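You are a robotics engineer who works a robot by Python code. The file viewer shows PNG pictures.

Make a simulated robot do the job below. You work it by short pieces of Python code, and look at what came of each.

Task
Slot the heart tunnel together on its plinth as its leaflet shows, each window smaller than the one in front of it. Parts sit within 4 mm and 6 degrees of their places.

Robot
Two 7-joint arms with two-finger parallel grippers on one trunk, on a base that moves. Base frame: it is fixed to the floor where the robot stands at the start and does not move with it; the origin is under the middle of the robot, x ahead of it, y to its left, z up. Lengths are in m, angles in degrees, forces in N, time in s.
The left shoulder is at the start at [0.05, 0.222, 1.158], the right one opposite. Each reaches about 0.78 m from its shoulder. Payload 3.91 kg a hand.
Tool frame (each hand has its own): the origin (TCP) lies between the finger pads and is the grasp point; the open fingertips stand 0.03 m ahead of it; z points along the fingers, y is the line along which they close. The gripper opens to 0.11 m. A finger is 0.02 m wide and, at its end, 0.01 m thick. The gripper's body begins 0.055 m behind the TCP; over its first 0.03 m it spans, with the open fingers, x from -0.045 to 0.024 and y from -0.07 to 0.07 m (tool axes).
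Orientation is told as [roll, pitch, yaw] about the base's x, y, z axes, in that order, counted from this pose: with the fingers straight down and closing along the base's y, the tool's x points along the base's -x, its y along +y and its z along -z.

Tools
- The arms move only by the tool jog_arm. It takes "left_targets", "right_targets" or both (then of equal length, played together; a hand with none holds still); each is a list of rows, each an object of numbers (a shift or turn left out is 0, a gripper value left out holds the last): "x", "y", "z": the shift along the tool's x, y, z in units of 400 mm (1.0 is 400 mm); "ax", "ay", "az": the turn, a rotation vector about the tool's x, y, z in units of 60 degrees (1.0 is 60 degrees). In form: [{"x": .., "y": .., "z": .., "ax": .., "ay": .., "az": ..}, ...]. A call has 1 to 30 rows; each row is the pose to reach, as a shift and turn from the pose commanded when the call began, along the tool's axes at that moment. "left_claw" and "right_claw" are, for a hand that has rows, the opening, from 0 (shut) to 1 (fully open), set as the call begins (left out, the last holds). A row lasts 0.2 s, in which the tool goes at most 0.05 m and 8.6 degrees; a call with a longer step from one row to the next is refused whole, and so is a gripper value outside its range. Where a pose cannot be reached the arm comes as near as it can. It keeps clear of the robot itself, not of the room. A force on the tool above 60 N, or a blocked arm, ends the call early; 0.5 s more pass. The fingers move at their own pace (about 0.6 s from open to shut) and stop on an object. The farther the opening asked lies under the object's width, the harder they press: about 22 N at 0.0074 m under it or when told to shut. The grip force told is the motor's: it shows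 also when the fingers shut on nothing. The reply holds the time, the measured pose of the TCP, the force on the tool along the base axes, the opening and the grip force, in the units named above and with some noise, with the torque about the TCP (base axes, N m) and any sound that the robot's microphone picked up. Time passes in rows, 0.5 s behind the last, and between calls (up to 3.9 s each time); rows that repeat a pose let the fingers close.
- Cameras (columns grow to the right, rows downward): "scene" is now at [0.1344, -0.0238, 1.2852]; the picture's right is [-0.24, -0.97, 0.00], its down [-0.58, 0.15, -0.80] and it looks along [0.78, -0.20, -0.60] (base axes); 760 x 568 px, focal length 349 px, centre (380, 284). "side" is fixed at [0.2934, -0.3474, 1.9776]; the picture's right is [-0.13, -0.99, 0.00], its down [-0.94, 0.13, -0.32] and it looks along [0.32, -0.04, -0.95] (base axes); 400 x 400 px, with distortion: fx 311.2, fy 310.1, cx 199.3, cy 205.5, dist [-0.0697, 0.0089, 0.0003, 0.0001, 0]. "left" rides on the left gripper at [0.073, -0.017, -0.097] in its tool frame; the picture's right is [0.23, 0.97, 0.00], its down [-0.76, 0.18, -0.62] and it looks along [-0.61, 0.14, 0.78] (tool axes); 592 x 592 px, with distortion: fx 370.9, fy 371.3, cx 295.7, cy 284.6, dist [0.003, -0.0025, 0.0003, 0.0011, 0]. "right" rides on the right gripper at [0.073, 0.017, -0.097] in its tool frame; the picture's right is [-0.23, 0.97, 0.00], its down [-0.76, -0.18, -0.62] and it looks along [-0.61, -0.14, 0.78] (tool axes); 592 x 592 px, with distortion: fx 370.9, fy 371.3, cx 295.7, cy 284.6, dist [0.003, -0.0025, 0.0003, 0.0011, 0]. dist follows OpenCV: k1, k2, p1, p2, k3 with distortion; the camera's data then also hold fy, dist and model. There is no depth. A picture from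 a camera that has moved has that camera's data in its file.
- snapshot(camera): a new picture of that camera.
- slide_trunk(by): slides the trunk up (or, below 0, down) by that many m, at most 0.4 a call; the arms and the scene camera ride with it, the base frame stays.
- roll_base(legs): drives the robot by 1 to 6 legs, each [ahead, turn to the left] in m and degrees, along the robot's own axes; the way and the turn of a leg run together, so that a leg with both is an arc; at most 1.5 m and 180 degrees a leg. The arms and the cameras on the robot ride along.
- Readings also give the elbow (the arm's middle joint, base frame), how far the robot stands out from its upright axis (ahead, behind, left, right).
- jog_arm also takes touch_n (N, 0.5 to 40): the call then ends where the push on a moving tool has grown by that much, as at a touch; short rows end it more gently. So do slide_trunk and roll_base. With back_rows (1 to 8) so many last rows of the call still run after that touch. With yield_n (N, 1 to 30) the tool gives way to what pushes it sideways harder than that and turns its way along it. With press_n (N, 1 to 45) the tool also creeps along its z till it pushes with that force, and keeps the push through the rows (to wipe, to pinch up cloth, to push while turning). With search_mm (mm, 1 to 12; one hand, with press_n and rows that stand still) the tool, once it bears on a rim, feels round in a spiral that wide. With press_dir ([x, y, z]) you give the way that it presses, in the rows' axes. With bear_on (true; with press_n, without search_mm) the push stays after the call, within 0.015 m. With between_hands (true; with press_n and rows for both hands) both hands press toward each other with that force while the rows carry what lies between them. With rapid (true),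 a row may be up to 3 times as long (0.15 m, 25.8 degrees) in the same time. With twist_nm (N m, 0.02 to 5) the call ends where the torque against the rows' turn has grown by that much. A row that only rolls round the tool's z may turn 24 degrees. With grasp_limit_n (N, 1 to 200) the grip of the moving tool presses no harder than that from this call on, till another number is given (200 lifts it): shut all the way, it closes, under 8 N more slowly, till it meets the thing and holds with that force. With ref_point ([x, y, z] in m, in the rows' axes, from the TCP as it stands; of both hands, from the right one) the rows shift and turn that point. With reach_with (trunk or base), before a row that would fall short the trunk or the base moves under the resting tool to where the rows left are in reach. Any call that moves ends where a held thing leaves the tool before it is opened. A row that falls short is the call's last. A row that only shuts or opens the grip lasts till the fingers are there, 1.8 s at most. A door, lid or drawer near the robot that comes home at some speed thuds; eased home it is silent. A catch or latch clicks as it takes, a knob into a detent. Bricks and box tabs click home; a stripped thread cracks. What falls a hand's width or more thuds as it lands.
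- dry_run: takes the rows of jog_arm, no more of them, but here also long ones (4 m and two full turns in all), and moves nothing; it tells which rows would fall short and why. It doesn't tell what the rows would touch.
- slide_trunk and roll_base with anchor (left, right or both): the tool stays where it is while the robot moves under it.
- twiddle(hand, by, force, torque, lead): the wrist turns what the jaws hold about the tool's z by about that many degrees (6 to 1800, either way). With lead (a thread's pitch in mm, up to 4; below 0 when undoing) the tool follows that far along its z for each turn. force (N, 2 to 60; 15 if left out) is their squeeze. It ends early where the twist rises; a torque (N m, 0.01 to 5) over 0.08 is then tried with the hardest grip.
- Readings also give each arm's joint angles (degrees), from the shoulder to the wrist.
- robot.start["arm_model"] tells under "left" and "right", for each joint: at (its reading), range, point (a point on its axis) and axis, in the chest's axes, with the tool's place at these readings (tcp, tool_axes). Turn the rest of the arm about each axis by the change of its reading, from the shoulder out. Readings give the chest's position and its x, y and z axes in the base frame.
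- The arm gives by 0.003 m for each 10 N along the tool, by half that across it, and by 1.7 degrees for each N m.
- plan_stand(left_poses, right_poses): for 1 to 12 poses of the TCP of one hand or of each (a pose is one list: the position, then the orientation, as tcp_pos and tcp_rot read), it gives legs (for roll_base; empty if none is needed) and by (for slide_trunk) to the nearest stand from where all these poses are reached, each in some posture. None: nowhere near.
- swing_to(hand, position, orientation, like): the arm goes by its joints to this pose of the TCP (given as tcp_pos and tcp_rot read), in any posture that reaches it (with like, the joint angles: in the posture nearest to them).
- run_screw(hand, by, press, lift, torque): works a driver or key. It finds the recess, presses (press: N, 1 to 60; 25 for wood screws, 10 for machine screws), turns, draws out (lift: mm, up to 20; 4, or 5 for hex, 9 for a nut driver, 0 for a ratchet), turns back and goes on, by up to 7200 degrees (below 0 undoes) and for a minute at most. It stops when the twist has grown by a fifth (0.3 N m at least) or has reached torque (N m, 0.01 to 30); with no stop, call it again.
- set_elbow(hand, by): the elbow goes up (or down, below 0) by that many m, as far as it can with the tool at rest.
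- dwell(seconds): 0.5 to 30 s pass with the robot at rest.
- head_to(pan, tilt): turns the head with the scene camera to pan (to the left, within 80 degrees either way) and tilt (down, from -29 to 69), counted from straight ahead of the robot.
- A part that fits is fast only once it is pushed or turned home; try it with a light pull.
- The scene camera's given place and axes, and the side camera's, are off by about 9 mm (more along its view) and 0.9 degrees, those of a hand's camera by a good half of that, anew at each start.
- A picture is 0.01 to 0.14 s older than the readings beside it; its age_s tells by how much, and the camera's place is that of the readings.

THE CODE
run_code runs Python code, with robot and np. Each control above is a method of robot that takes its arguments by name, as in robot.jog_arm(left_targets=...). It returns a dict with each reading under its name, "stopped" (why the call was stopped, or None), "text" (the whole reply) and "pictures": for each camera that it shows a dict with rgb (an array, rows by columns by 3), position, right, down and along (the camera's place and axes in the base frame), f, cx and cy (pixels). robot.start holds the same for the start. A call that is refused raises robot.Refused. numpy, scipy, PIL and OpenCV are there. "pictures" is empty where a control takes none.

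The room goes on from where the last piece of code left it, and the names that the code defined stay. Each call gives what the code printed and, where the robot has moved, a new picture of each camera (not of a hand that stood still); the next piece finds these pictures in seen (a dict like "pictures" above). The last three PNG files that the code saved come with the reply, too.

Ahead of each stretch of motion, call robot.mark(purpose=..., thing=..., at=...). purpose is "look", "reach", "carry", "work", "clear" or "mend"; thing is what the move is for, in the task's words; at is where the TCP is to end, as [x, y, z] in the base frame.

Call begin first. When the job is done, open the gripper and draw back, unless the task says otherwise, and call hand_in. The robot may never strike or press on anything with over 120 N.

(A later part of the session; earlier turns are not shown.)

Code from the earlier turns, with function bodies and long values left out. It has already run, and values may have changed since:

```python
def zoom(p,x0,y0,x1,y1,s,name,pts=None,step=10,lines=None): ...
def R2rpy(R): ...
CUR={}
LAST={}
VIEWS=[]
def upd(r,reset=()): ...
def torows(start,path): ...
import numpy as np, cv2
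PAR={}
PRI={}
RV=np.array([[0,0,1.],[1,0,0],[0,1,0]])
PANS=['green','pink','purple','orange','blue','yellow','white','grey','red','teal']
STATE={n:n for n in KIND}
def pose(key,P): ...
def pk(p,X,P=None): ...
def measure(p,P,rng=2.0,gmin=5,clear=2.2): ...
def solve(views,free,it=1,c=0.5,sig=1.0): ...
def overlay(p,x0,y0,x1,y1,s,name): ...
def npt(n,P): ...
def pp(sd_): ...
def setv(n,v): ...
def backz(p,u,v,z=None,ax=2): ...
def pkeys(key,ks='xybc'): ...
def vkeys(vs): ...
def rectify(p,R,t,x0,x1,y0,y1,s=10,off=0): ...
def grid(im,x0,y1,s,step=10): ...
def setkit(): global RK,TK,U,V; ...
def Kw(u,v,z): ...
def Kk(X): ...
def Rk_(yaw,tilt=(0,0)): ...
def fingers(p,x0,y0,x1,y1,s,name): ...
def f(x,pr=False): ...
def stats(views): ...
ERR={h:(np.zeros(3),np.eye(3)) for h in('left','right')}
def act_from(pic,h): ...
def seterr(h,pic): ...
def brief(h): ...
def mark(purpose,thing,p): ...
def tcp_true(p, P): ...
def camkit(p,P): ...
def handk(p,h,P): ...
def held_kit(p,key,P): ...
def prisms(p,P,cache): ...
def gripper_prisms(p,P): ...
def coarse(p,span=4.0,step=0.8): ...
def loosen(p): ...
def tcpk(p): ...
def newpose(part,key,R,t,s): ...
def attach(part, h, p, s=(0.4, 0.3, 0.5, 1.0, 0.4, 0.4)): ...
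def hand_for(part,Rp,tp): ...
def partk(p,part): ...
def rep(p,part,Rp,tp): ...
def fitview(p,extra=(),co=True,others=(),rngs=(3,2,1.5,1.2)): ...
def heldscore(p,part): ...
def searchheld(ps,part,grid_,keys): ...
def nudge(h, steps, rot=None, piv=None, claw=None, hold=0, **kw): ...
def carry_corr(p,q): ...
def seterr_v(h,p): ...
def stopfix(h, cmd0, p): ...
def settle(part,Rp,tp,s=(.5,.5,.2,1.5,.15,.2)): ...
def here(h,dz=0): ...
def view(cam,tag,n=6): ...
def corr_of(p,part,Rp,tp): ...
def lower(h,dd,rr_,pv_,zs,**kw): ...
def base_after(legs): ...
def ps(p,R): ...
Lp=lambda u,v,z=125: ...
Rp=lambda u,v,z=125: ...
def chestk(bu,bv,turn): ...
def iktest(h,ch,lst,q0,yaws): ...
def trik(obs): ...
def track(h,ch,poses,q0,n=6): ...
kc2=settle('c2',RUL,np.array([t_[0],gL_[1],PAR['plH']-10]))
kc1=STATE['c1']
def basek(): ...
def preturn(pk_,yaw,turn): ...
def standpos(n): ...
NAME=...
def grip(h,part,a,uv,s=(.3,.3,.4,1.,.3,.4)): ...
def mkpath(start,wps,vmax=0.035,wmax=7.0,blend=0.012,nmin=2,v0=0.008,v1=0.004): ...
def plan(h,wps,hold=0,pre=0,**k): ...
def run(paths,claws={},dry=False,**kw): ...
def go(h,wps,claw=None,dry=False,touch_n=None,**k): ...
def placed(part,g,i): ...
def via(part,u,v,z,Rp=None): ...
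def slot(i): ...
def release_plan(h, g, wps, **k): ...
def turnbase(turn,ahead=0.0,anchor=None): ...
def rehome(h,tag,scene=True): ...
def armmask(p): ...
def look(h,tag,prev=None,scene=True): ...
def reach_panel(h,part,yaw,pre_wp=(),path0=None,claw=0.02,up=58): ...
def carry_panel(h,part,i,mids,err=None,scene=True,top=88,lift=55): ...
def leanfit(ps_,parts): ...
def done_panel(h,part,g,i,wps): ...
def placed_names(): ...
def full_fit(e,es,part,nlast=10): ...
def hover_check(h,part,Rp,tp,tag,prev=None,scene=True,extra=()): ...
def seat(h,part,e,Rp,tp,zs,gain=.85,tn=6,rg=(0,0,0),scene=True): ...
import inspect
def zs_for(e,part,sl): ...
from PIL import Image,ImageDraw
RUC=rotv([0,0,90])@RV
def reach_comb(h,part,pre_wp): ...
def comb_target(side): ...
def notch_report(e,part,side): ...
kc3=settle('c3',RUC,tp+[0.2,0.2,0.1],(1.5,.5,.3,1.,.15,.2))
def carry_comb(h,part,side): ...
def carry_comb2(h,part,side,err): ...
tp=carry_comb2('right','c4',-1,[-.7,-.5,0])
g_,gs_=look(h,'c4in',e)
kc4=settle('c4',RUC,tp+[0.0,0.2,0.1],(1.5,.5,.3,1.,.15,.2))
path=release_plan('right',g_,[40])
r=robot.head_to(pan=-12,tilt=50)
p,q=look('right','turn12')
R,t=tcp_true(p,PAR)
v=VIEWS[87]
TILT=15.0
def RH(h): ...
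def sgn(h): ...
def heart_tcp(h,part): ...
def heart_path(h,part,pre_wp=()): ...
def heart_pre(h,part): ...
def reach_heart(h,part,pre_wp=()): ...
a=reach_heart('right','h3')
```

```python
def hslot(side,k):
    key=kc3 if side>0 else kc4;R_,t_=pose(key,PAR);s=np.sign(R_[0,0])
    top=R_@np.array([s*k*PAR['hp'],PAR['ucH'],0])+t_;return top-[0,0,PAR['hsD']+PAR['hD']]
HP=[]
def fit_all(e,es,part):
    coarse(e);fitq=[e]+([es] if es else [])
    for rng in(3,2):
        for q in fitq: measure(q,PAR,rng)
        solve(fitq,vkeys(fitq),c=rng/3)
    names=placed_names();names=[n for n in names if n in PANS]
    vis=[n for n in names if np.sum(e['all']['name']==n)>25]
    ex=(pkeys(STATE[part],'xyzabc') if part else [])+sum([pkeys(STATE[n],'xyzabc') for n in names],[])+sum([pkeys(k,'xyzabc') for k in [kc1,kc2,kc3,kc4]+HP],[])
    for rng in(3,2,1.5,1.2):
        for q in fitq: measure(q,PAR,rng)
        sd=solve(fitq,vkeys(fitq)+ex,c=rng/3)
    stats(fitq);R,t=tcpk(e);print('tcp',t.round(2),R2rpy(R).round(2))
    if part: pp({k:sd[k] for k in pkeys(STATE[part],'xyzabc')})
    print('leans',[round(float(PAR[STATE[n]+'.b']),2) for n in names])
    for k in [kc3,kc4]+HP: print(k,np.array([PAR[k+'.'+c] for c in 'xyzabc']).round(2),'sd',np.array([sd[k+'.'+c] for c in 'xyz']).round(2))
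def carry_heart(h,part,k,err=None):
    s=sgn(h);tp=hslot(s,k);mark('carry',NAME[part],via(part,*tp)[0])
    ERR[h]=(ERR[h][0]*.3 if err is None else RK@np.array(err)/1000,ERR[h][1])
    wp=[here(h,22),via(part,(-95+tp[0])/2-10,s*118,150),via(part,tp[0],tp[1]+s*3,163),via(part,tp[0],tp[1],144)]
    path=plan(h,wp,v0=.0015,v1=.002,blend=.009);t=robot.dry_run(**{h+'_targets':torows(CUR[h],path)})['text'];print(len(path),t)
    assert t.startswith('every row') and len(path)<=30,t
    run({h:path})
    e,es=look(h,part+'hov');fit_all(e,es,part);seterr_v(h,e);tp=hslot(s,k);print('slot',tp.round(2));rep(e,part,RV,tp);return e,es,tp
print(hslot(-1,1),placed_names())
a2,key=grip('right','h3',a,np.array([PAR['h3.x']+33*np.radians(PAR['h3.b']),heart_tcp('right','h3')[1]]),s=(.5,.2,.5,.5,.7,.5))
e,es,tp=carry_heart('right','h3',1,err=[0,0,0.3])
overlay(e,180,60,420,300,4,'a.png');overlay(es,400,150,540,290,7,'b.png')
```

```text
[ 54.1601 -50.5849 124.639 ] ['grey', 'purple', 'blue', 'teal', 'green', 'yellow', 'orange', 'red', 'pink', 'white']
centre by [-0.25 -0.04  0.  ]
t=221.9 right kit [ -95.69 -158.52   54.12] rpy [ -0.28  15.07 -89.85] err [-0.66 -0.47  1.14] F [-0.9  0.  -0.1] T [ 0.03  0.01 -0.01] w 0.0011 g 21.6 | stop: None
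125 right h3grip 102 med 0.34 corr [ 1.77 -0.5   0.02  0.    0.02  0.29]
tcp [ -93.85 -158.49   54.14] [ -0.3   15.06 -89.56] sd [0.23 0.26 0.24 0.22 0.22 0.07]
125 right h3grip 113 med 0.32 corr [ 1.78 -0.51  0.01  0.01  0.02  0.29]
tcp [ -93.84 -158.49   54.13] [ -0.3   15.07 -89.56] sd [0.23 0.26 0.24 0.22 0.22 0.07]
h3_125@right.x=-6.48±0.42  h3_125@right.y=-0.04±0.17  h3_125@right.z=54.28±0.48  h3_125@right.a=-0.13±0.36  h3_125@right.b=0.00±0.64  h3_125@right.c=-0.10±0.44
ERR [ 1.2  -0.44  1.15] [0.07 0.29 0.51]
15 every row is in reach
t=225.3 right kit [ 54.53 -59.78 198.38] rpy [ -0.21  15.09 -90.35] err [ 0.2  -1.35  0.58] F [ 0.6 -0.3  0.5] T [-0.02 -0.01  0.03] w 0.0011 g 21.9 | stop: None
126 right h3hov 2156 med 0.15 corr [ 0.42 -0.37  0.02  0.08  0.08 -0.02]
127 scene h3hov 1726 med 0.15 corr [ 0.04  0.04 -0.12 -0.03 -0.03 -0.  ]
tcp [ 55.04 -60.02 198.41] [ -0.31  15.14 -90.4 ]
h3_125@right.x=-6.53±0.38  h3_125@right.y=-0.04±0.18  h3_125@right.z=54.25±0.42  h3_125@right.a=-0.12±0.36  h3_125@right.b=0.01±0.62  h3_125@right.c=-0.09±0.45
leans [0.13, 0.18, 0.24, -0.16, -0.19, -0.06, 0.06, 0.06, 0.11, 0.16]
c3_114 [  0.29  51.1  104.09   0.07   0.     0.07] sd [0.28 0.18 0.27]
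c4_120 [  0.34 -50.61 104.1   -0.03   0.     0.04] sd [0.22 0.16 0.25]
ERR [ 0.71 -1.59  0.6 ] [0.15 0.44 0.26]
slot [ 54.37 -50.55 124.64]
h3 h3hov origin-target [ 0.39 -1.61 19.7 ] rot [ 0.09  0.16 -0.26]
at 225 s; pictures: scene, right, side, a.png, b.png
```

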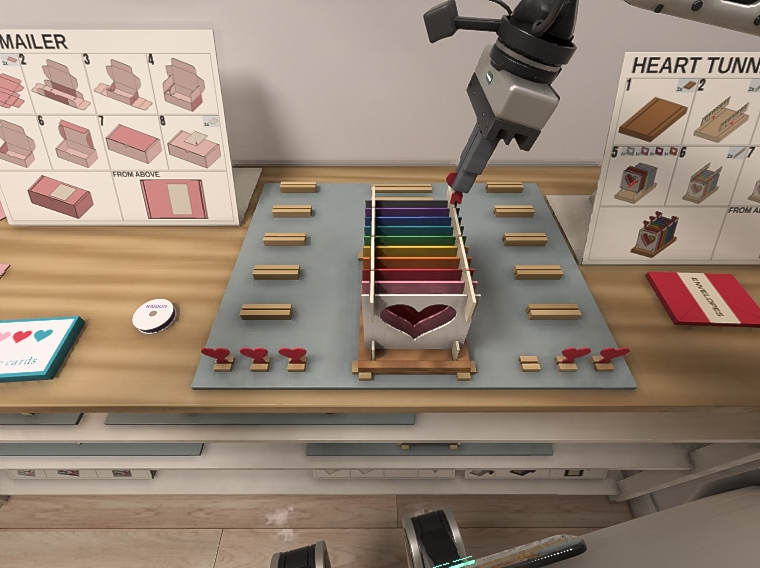

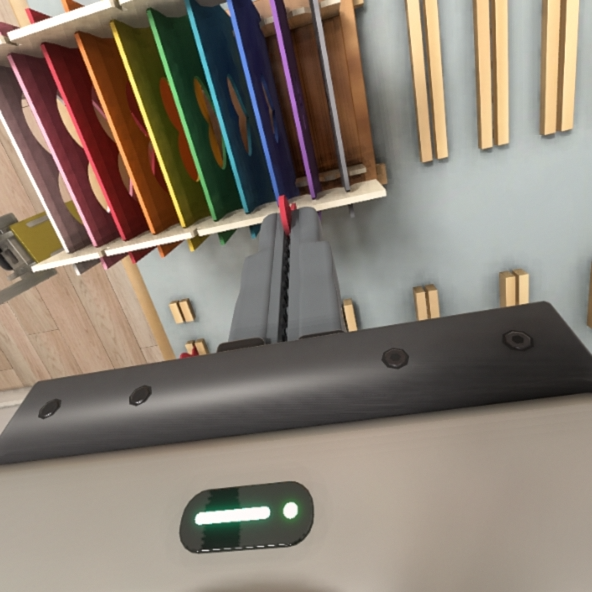

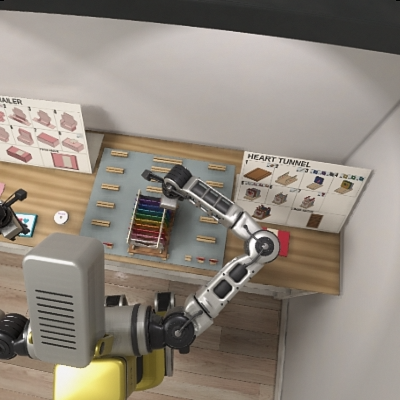

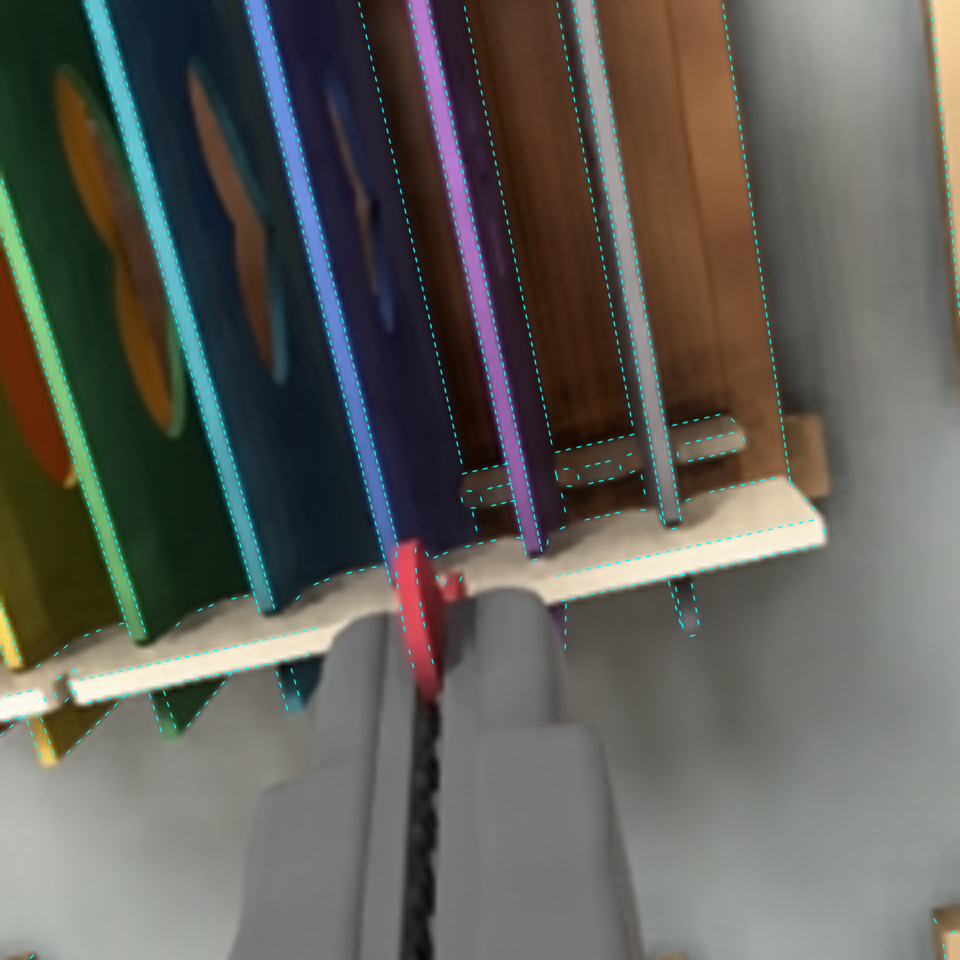

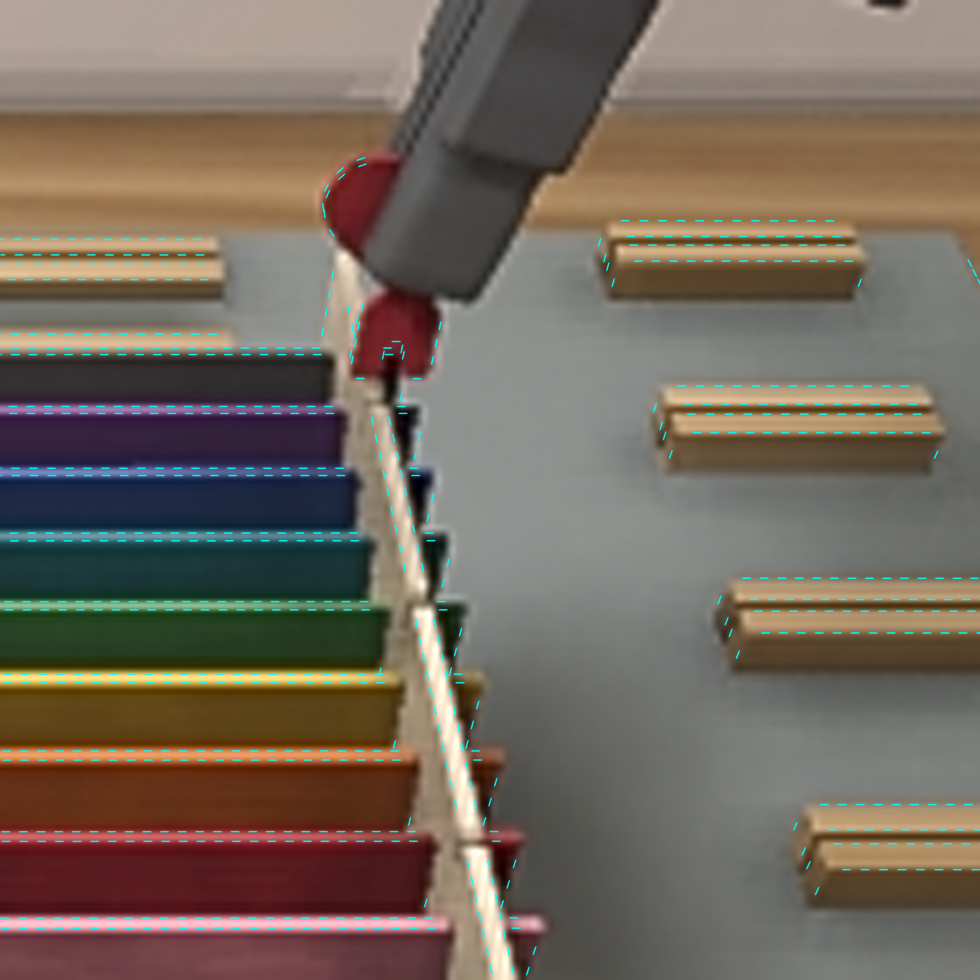

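```python
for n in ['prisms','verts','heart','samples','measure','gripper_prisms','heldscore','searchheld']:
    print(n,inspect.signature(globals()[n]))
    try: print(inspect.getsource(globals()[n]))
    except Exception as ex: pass
pr=prisms(e,PAR) if len(inspect.signature(prisms).parameters)==2 else None
print(type(pr),len(pr));print([x for x in (pr.items() if isinstance(pr,dict) else pr) if 'h3' in str(x)[:80]][:1])
print(e.keys());print({k:(getattr(v,'shape',None)) for k,v in e['all'].items()});print(np.sum(e['all']['name']=='h3'),np.sum(es['all']['name']=='h3'))
```

```text
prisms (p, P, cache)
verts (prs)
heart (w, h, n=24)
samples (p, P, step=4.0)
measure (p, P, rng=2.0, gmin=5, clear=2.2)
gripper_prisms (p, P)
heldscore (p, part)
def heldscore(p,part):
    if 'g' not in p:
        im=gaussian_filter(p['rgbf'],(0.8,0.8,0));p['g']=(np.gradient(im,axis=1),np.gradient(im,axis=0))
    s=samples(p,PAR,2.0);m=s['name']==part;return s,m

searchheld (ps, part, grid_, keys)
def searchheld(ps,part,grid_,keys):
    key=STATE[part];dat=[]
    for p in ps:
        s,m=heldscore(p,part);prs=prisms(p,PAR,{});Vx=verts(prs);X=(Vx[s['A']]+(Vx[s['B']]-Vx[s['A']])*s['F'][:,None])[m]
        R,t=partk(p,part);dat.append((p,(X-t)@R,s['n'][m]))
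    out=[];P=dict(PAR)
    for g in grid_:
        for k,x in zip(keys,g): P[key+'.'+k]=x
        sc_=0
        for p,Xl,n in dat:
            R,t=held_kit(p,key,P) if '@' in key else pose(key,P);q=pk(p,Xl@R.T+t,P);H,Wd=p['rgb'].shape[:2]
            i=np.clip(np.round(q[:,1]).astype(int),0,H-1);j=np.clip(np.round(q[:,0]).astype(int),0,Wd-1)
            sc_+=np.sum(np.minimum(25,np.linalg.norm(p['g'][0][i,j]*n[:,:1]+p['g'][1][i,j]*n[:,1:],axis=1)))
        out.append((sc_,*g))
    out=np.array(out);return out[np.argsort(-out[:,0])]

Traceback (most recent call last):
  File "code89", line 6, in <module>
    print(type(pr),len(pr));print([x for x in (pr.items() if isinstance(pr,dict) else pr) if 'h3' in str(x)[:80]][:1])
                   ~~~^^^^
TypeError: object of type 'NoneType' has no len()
at 225 s; pictures: none, as the robot has not moved
```

```python
pr=prisms(e,PAR,{});print(type(pr),len(pr));x=[x for x in pr if x[0]=='h3'];print(len(x),[np.shape(y) for y in x[0]]);print(x[0])
print(np.sum(e['all']['name']=='h3'),np.sum(es['all']['name']=='h3'))
```

```text
<class 'list'> 66
1 [(), (33, 2), (), (3, 3), (3,)]
('h3', array([[ -0.1261,  37.6263],
       [ -0.952 ,  39.6369],
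       [ -2.9129,  41.9928],
       [ -6.0058,  43.6577],
       [ -9.7646,  43.8619],
       [-13.3956,  42.3696],
       [-16.0264,  39.4822],
       [-16.9869,  35.8096],
       [-16.0264,  31.956 ],
       [-13.3956,  28.2912],
       [ -9.7646,  24.9108],
       [ -7.1683,  22.7421],
       [ -7.1683,   0.    ],
       [ -3.0242,   0.    ],
       [ -1.787 ,   2.1555],
       [ -1.787 ,   8.    ],
       [  1.787 ,   8.    ],
       [  1.787 ,   2.1555],
       [  3.0242,   0.    ],
       [  7.1683,   0.    ],
       [  7.1683,  22.7421],
       [  9.7646,  24.9108],
       [ 13.3956,  28.2912],
       [ 16.0264,  31.956 ],
       [ 16.9869,  35.8096],
       [ 16.0264,  39.4822],
       [ 13.3956,  42.3696],
       [  9.7646,  43.8619],
       [  6.0058,  43.6577],
       [  2.9129,  41.9928],
       [  0.952 ,  39.6369],
       [  0.1261,  37.6263],
       [  0.    ,  36.8414]]), np.float64(1.8776620465469673), array([[ 0.0046,  0.0028,  1.    ],
       [ 1.    , -0.0015, -0.0046],
       [ 0.0015,  1.    , -0.0028]]), array([ 54.7627, -52.159 , 144.3356]))
10 21
at 225 s; pictures: none, as the robot has not moved
```

```python
def wire(p,names,c,half,s):
    x0,y0=int(c[0]-half),int(c[1]-half);im=Image.fromarray(p['rgb']).crop((x0,y0,x0+2*half,y0+2*half)).resize((2*half*s,2*half*s),Image.BICUBIC);raw=np.array(im);d=ImageDraw.Draw(im)
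    for nm,poly,th,R_,t_ in prisms(p,PAR,{}):
        if nm not in names: continue
        for sg,col in((1,(0,255,255)),(-1,(0,255,0))):
            Q=np.c_[poly,np.full(len(poly),sg*th/2)]@R_.T+t_;uv=(pk(p,Q)-[x0,y0]+.5)*s
            d.line([tuple(u) for u in np.vstack([uv,uv[:1]])],fill=col,width=1)
    return np.hstack([raw,np.array(im)])
def check(e,es,part,comb):
    R_,t_=partk(e,part);c=(t_+R_@[0,12,0])[None]
    A=wire(e,[part,comb],pk(e,c)[0],30,10);B=wire(es,[part],pk(es,c)[0],20,15)
    Image.fromarray(np.vstack([A,B])).save('a.png')
check(e,es,'h3','c4')
```

```text
at 225 s; pictures: a.png
```

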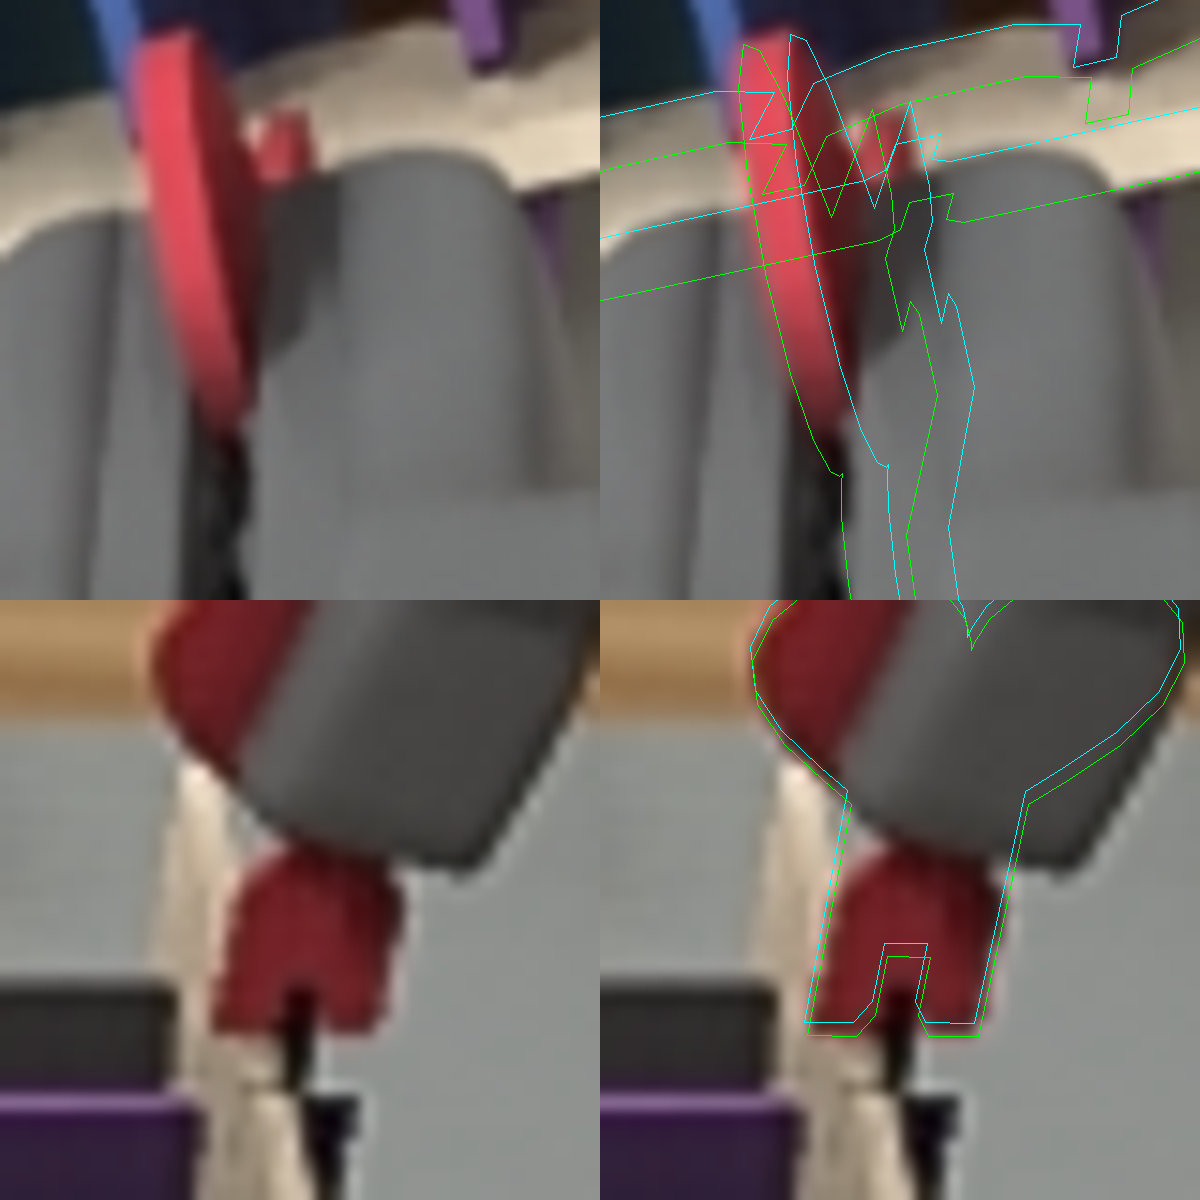

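```python
PAR['hD']=5.0
if 'hD' in PRI: PRI['hD']=5.0
def seat_heart(h,part,e,k,gain=.9,bias=(0,0,0),extra=2.2,tn=5):
    tp=hslot(sgn(h),k);dd,rr_,pv_=corr_of(e,part,RV,tp+np.array(bias));D=-dd[2]
    zs=[.5,1.8,3.8,6,8.5,11,13.5,D-1.2,D+.6,D+extra]
    r,cmd=lower(h,dd*gain,rr_*np.array([0,0,.7]),pv_,zs,touch_n=tn)
    g,gs=look(h,part+'in',e);fit_all(g,gs,part);tp=hslot(sgn(h),k);rep(g,part,RV,tp)
    if r['stopped']: stopfix(h,cmd,g)
    check(g,gs,part,'c4' if h=='right' else 'c3');return g,gs
g_,gs_=seat_heart('right','h3',e,1,bias=(.1,0,0))
```

```text
t=227.6 right kit [ 53.45 -57.96 180.73] rpy [ -0.2   14.9  -90.38] err [-0.63 -0.98  1.82] F [-0.3 -0.3  0.5] T [-0.05 -0.    0.02] w 0.0011 g 21.7 | stop: None
128 right h3in 2108 med 0.15 corr [ 1.86 -0.14 -0.33  0.2   0.06 -0.02]
129 scene h3in 1706 med 0.16 corr [-0.03 -0.05 -0.06 -0.02 -0.03  0.  ]
tcp [ 55.27 -57.56 180.4 ] [ -0.31  15.08 -90.43]
h3_125@right.x=-6.44±0.39  h3_125@right.y=-0.05±0.17  h3_125@right.z=54.29±0.46  h3_125@right.a=-0.12±0.35  h3_125@right.b=0.02±0.63  h3_125@right.c=-0.10±0.45
leans [0.26, 0.26, 0.34, -0.14, -0.08, 0.03, 0.15, 0.14, 0.18, 0.25]
c3_114 [  0.43  51.25 104.04   0.03  -0.01   0.15] sd [0.32 0.21 0.27]
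c4_120 [  0.68 -50.36 104.06  -0.16   0.01   0.25] sd [0.2  0.16 0.24]
h3 h3in origin-target [ 0.27  0.37 -1.28] rot [ 0.04  0.16 -0.29]
at 228 s; pictures: scene, right, side, a.png
```

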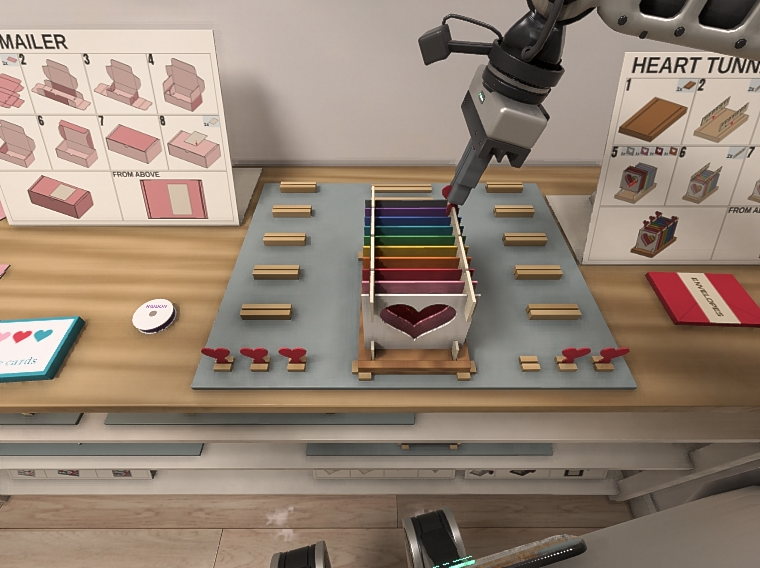

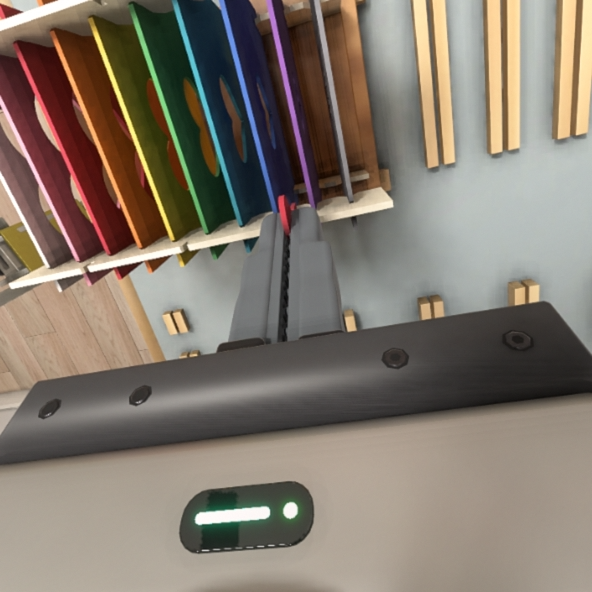

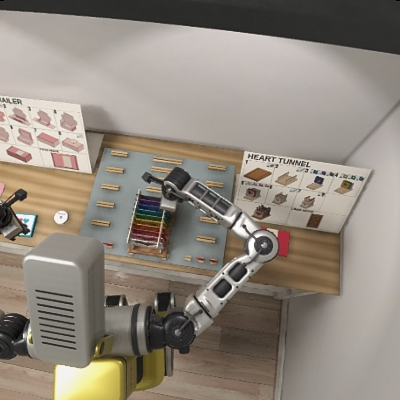

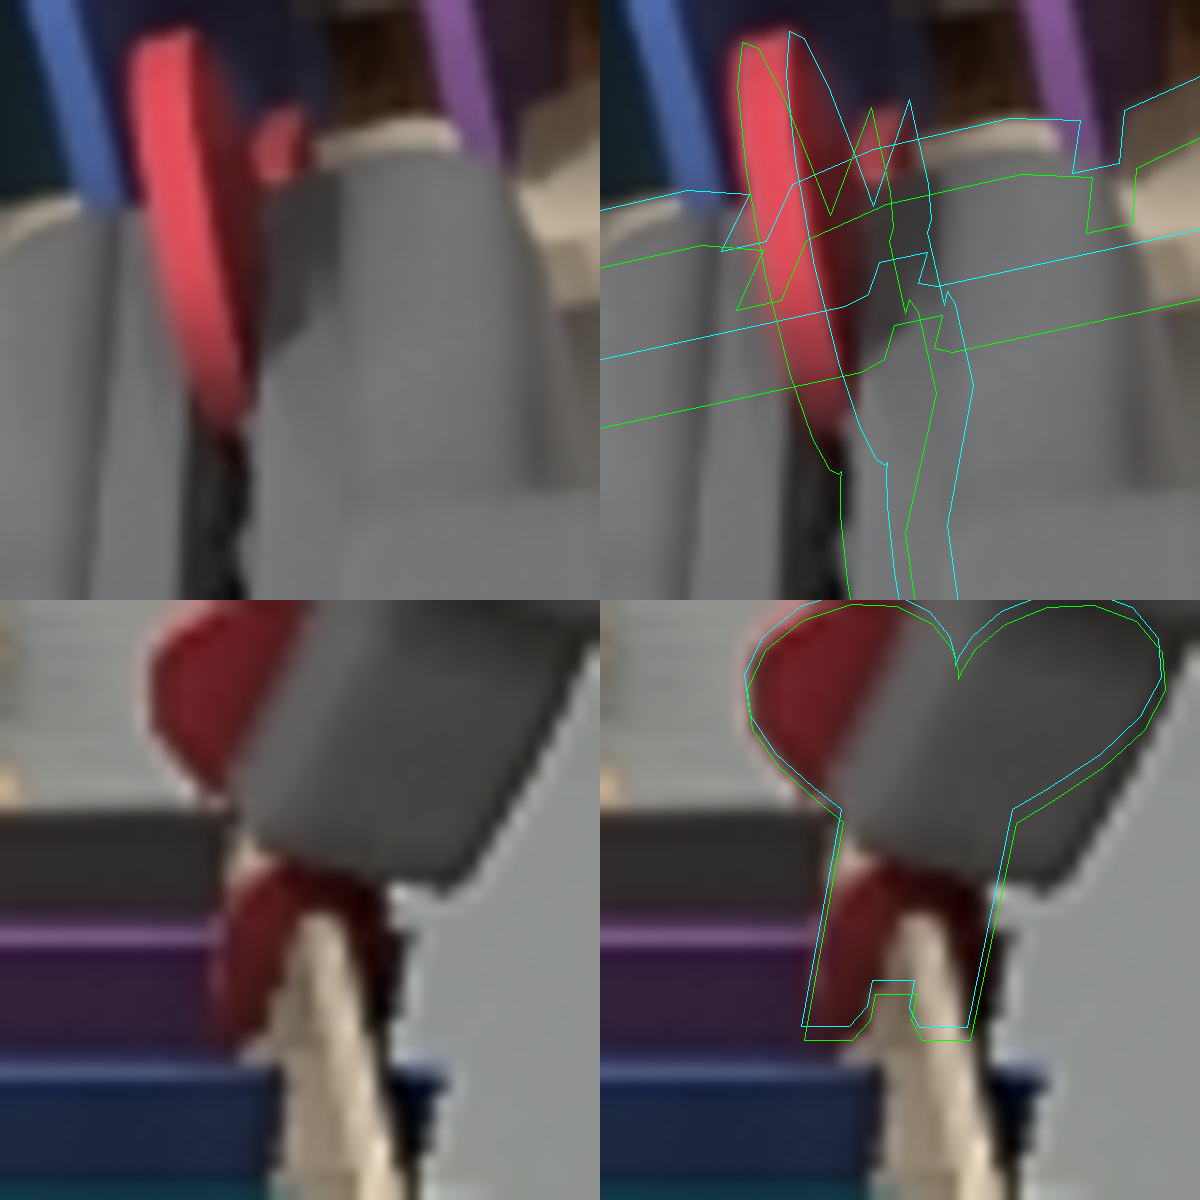

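```python
h='right';r,cmd=lower(h,np.zeros(3),np.zeros(3),np.zeros(3),[1,2,3,3.8],touch_n=4)
g_,gs_=look(h,'h3in2',g_);fit_all(g_,gs_,'h3');rep(g_,'h3',RV,hslot(-1,1))
if r['stopped']: stopfix(h,cmd,g_)
check(g_,gs_,'h3','c4')
```

```text
t=228.7 right kit [ 53.47 -58.17 180.65] rpy [ -0.19  15.   -90.39] err [ 0.71 -1.59  0.6 ] F [-0.5 -0.9  0.6] T [0.01 0.   0.02] w 0.0011 g 21.5 | stop: stopped in row 3 (right hand): the force on the tool changed by as much as was asked; the commanded pose now lies on the row's line, as far along as the tool got
    ["stopped in row 3 (right hand): the force on the tool changed by as much as was asked; the commanded pose now lies on the row's line, as far along as the tool got"]
130 right h3in2 2107 med 0.16 corr [ 1.85 -0.16 -0.44  0.22  0.05 -0.02]
131 scene h3in2 1705 med 0.16 corr [ 0.01  0.04 -0.03 -0.03 -0.03 -0.  ]
tcp [ 55.29 -57.79 180.2 ] [ -0.31  15.19 -90.44]
h3_125@right.x=-6.50±0.44  h3_125@right.y=-0.04±0.18  h3_125@right.z=54.28±0.46  h3_125@right.a=-0.13±0.36  h3_125@right.b=0.00±0.63  h3_125@right.c=-0.09±0.45
leans [0.27, 0.27, 0.36, -0.13, -0.09, 0.04, 0.16, 0.15, 0.15, 0.26]
c3_114 [  0.44  51.23 104.06   0.06  -0.01   0.15] sd [0.32 0.2  0.27]
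c4_120 [  0.7  -50.34 104.05  -0.04   0.01   0.17] sd [0.2  0.16 0.24]
h3 h3in2 origin-target [ 0.29  0.31 -1.45] rot [ 0.13  0.15 -0.3 ]
at 229 s; pictures: scene, side, a.png
```

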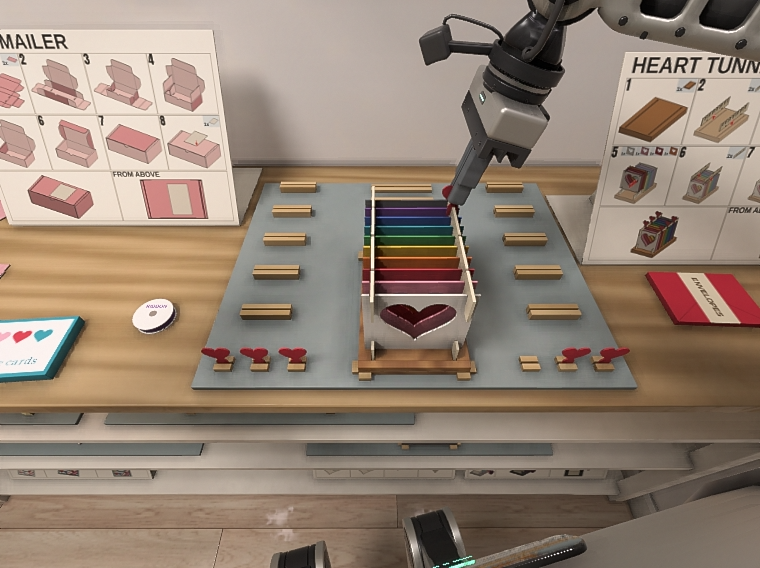

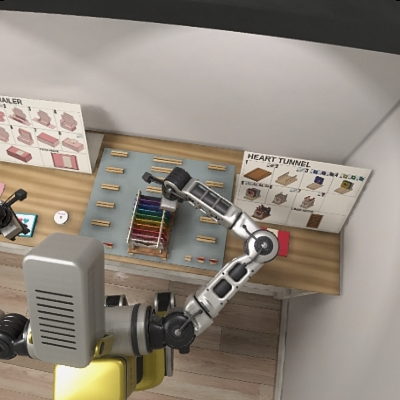

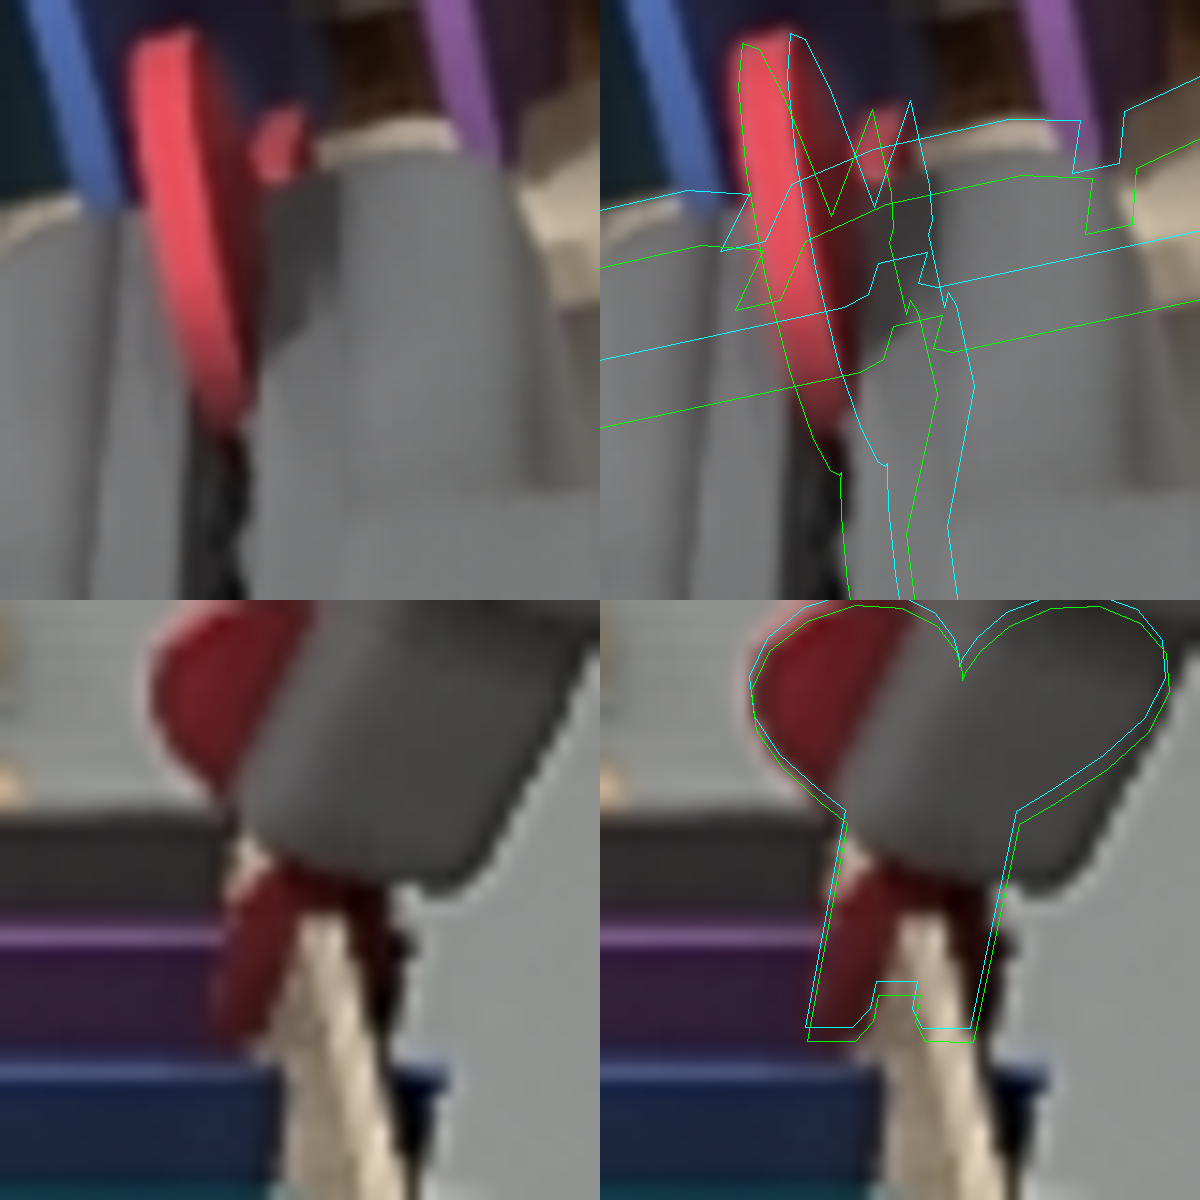

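```python
PAR['hD']=6.0;PAR['hsD']=8.0
for k_ in('hD','hsD'):
    if k_ in PRI: PRI[k_]=PAR[k_]
def done_heart(h,part,g,k):
    key=settle(part,RV,hslot(sgn(h),k),(1.,.5,.4,1.,2.,1.5));HP.append(key)
    path=release_plan(h,g,[30]);mark('clear',NAME[part],path[-1][0]);run({h:path},{h:0.016})
done_heart('right','h3',g_,1)
a=reach_heart('right','h4',pre_wp=[(Kw(10,-115,205),RH('right'))])
overlay(a,180,60,420,300,4,'a.png')
```

```text
t=230.4 right kit [ 55.23 -56.71 209.92] rpy [ -0.21  15.05 -90.38] err [1.14 0.27 0.01] F [-0.4 -0.1 -0.9] T [ 0.03 -0.   -0.01] w 0.016 g 0.0 | stop: None
t=233.1 right kit [ -96.02 -202.48   53.29] rpy [  0.05  14.86 -90.28] err [-0.47  0.68  0.61] F [-0.1 -0.4  0. ] T [0.   0.02 0.01] w 0.016 g 0.0 | stop: None
132 right h4pre 232 med 0.22 corr [ 1.87 -0.49  0.06  0.24  0.07  0.01]
133 scene h4pre 1607 med 0.15 corr [ 0.08  0.05  0.03 -0.03 -0.02  0.  ]
tcp [ -94.09 -202.41   53.35] [ -0.1   15.06 -90.31] sd [0.19 0.19 0.22 0.18 0.2  0.07]
h4.x=-94.12±0.43  h4.y=-197.48±0.51  h4.b=-0.19±0.64  h4.c=-0.01±0.36
ERR [1.46 0.75 0.68] [ 0.21  0.54 -0.03]
want [ -94.02 -205.25   52.98] elbow [-275. -470.  303.] [83.5, 96.8, -101.9, 137.3, -93.8, 65.1, -38.1]
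at 233 s; pictures: scene, right, side, a.png
```

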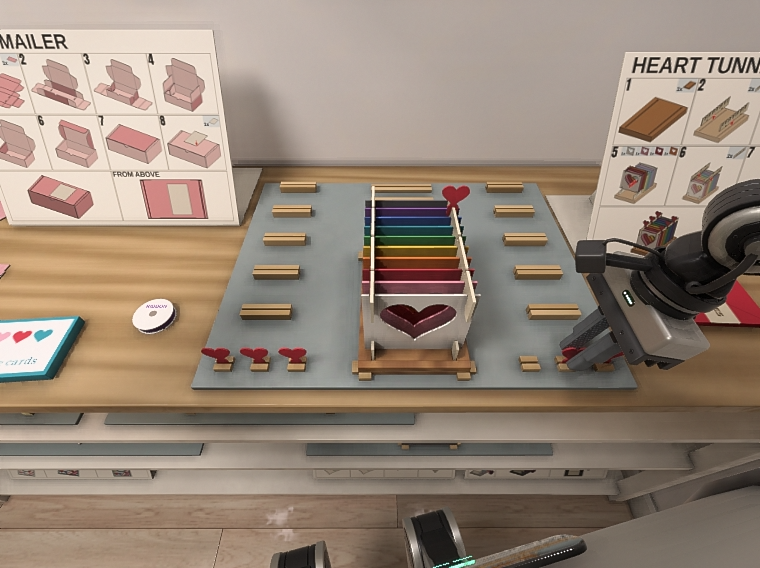

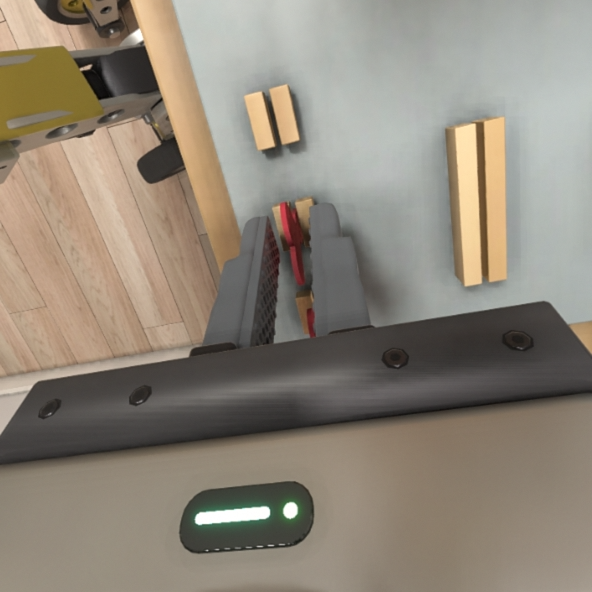

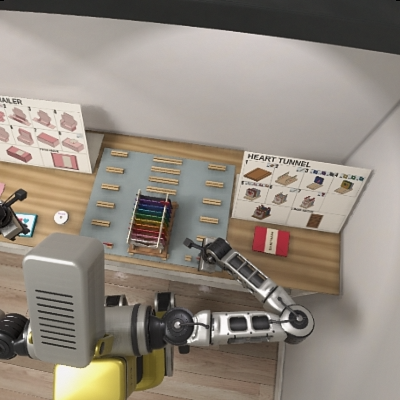

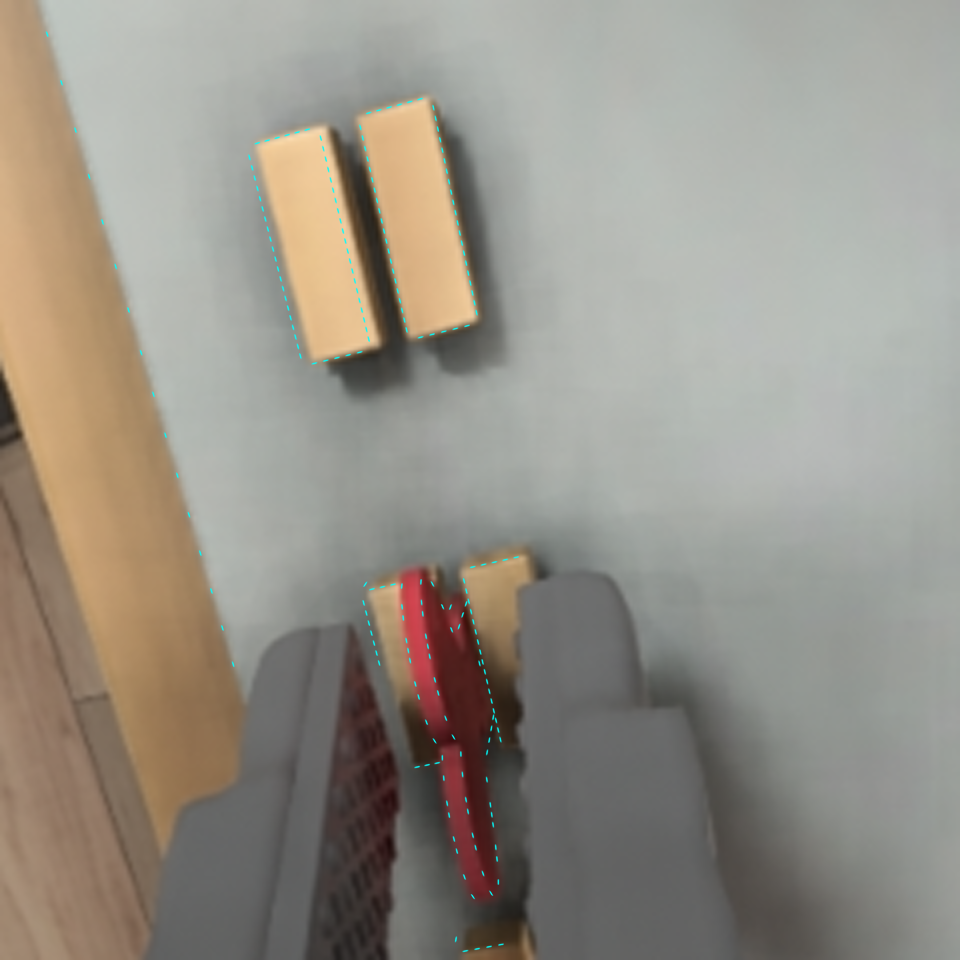

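```python
def grip_heart(h,part,a): return grip(h,part,a,np.array([PAR[part+'.x']+33*np.radians(PAR[part+'.b']),heart_tcp(h,part)[1]]),s=(.5,.2,.5,.5,.7,.5))
a2,key=grip_heart('right','h4',a)
e,es,tp=carry_heart('right','h4',0,err=[0.8,-1.2,0.5]);check(e,es,'h4','c4')
```

```text
centre by [-0.14 -2.84  0.  ]
t=233.8 right kit [ -95.48 -206.04   53.32] rpy [  0.09  14.93 -90.32] err [ 0.2  -0.05  0.65] F [-0.3  0.4  0.3] T [-0.02 -0.03 -0.02] w 0.0008 g 22.0 | stop: None
134 right h4grip 186 med 0.20 corr [1.52 0.23 0.19 0.21 0.11 0.04]
tcp [ -94.1  -205.38   53.51] [ -0.09  15.09 -90.32] sd [0.2  0.19 0.22 0.18 0.2  0.07]
134 right h4grip 190 med 0.20 corr [1.52 0.24 0.18 0.21 0.11 0.04]
tcp [ -94.09 -205.38   53.5 ] [ -0.09  15.09 -90.32] sd [0.2  0.19 0.22 0.18 0.2  0.07]
h4_134@right.x=-6.28±0.48  h4_134@right.y=-0.01±0.18  h4_134@right.z=53.72±0.49  h4_134@right.a=-0.06±0.36  h4_134@right.b=-0.02±0.67  h4_134@right.c=-0.00±0.45
ERR [1.59 0.62 0.83] [ 0.24  0.53 -0.04]
14 every row is in reach
t=236.9 right kit [  0.37 -57.55 197.7 ] rpy [  0.11  14.7  -89.78] err [ 0.4  -0.49  0.7 ] F [ 0.3 -0.1  0.7] T [ 0.04  0.   -0.01] w 0.0008 g 22.1 | stop: None
135 right h4hov 2023 med 0.16 corr [ 1.07 -1.4  -0.09  0.11  0.01 -0.02]
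136 scene h4hov 1669 med 0.17 corr [-0.04 -0.07 -0.   -0.01 -0.02  0.01]
tcp [  1.8  -58.58 197.61] [  0.07  14.8  -89.81]
h4_134@right.x=-6.37±0.44  h4_134@right.y=-0.01±0.18  h4_134@right.z=53.60±0.44  h4_134@right.a=-0.06±0.36  h4_134@right.b=0.03±0.65  h4_134@right.c=-0.03±0.46
leans [0.14, 0.32, 0.02, -0.06, -0.02, 0.07, 0.05, 0.04, 0.06, 0.14]
c3_114 [  0.25  51.18 104.02   0.18  -0.03   0.17] sd [0.29 0.2  0.28]
c4_120 [  0.39 -50.45 104.04  -0.13   0.01   0.14] sd [0.23 0.16 0.26]
h3_132 [ 54.4  -50.12 126.16  -0.1    0.14   0.13] sd [0.3  0.35 0.37]
ERR [ 1.83 -1.52  0.61] [-0.08  0.4   0.12]
slot [  0.39 -50.37 126.17]
h4 h4hov origin-target [ 1.43 -0.68 17.99] rot [-0.26 -0.13  0.19]
at 237 s; pictures: scene, right, side, a.png
```

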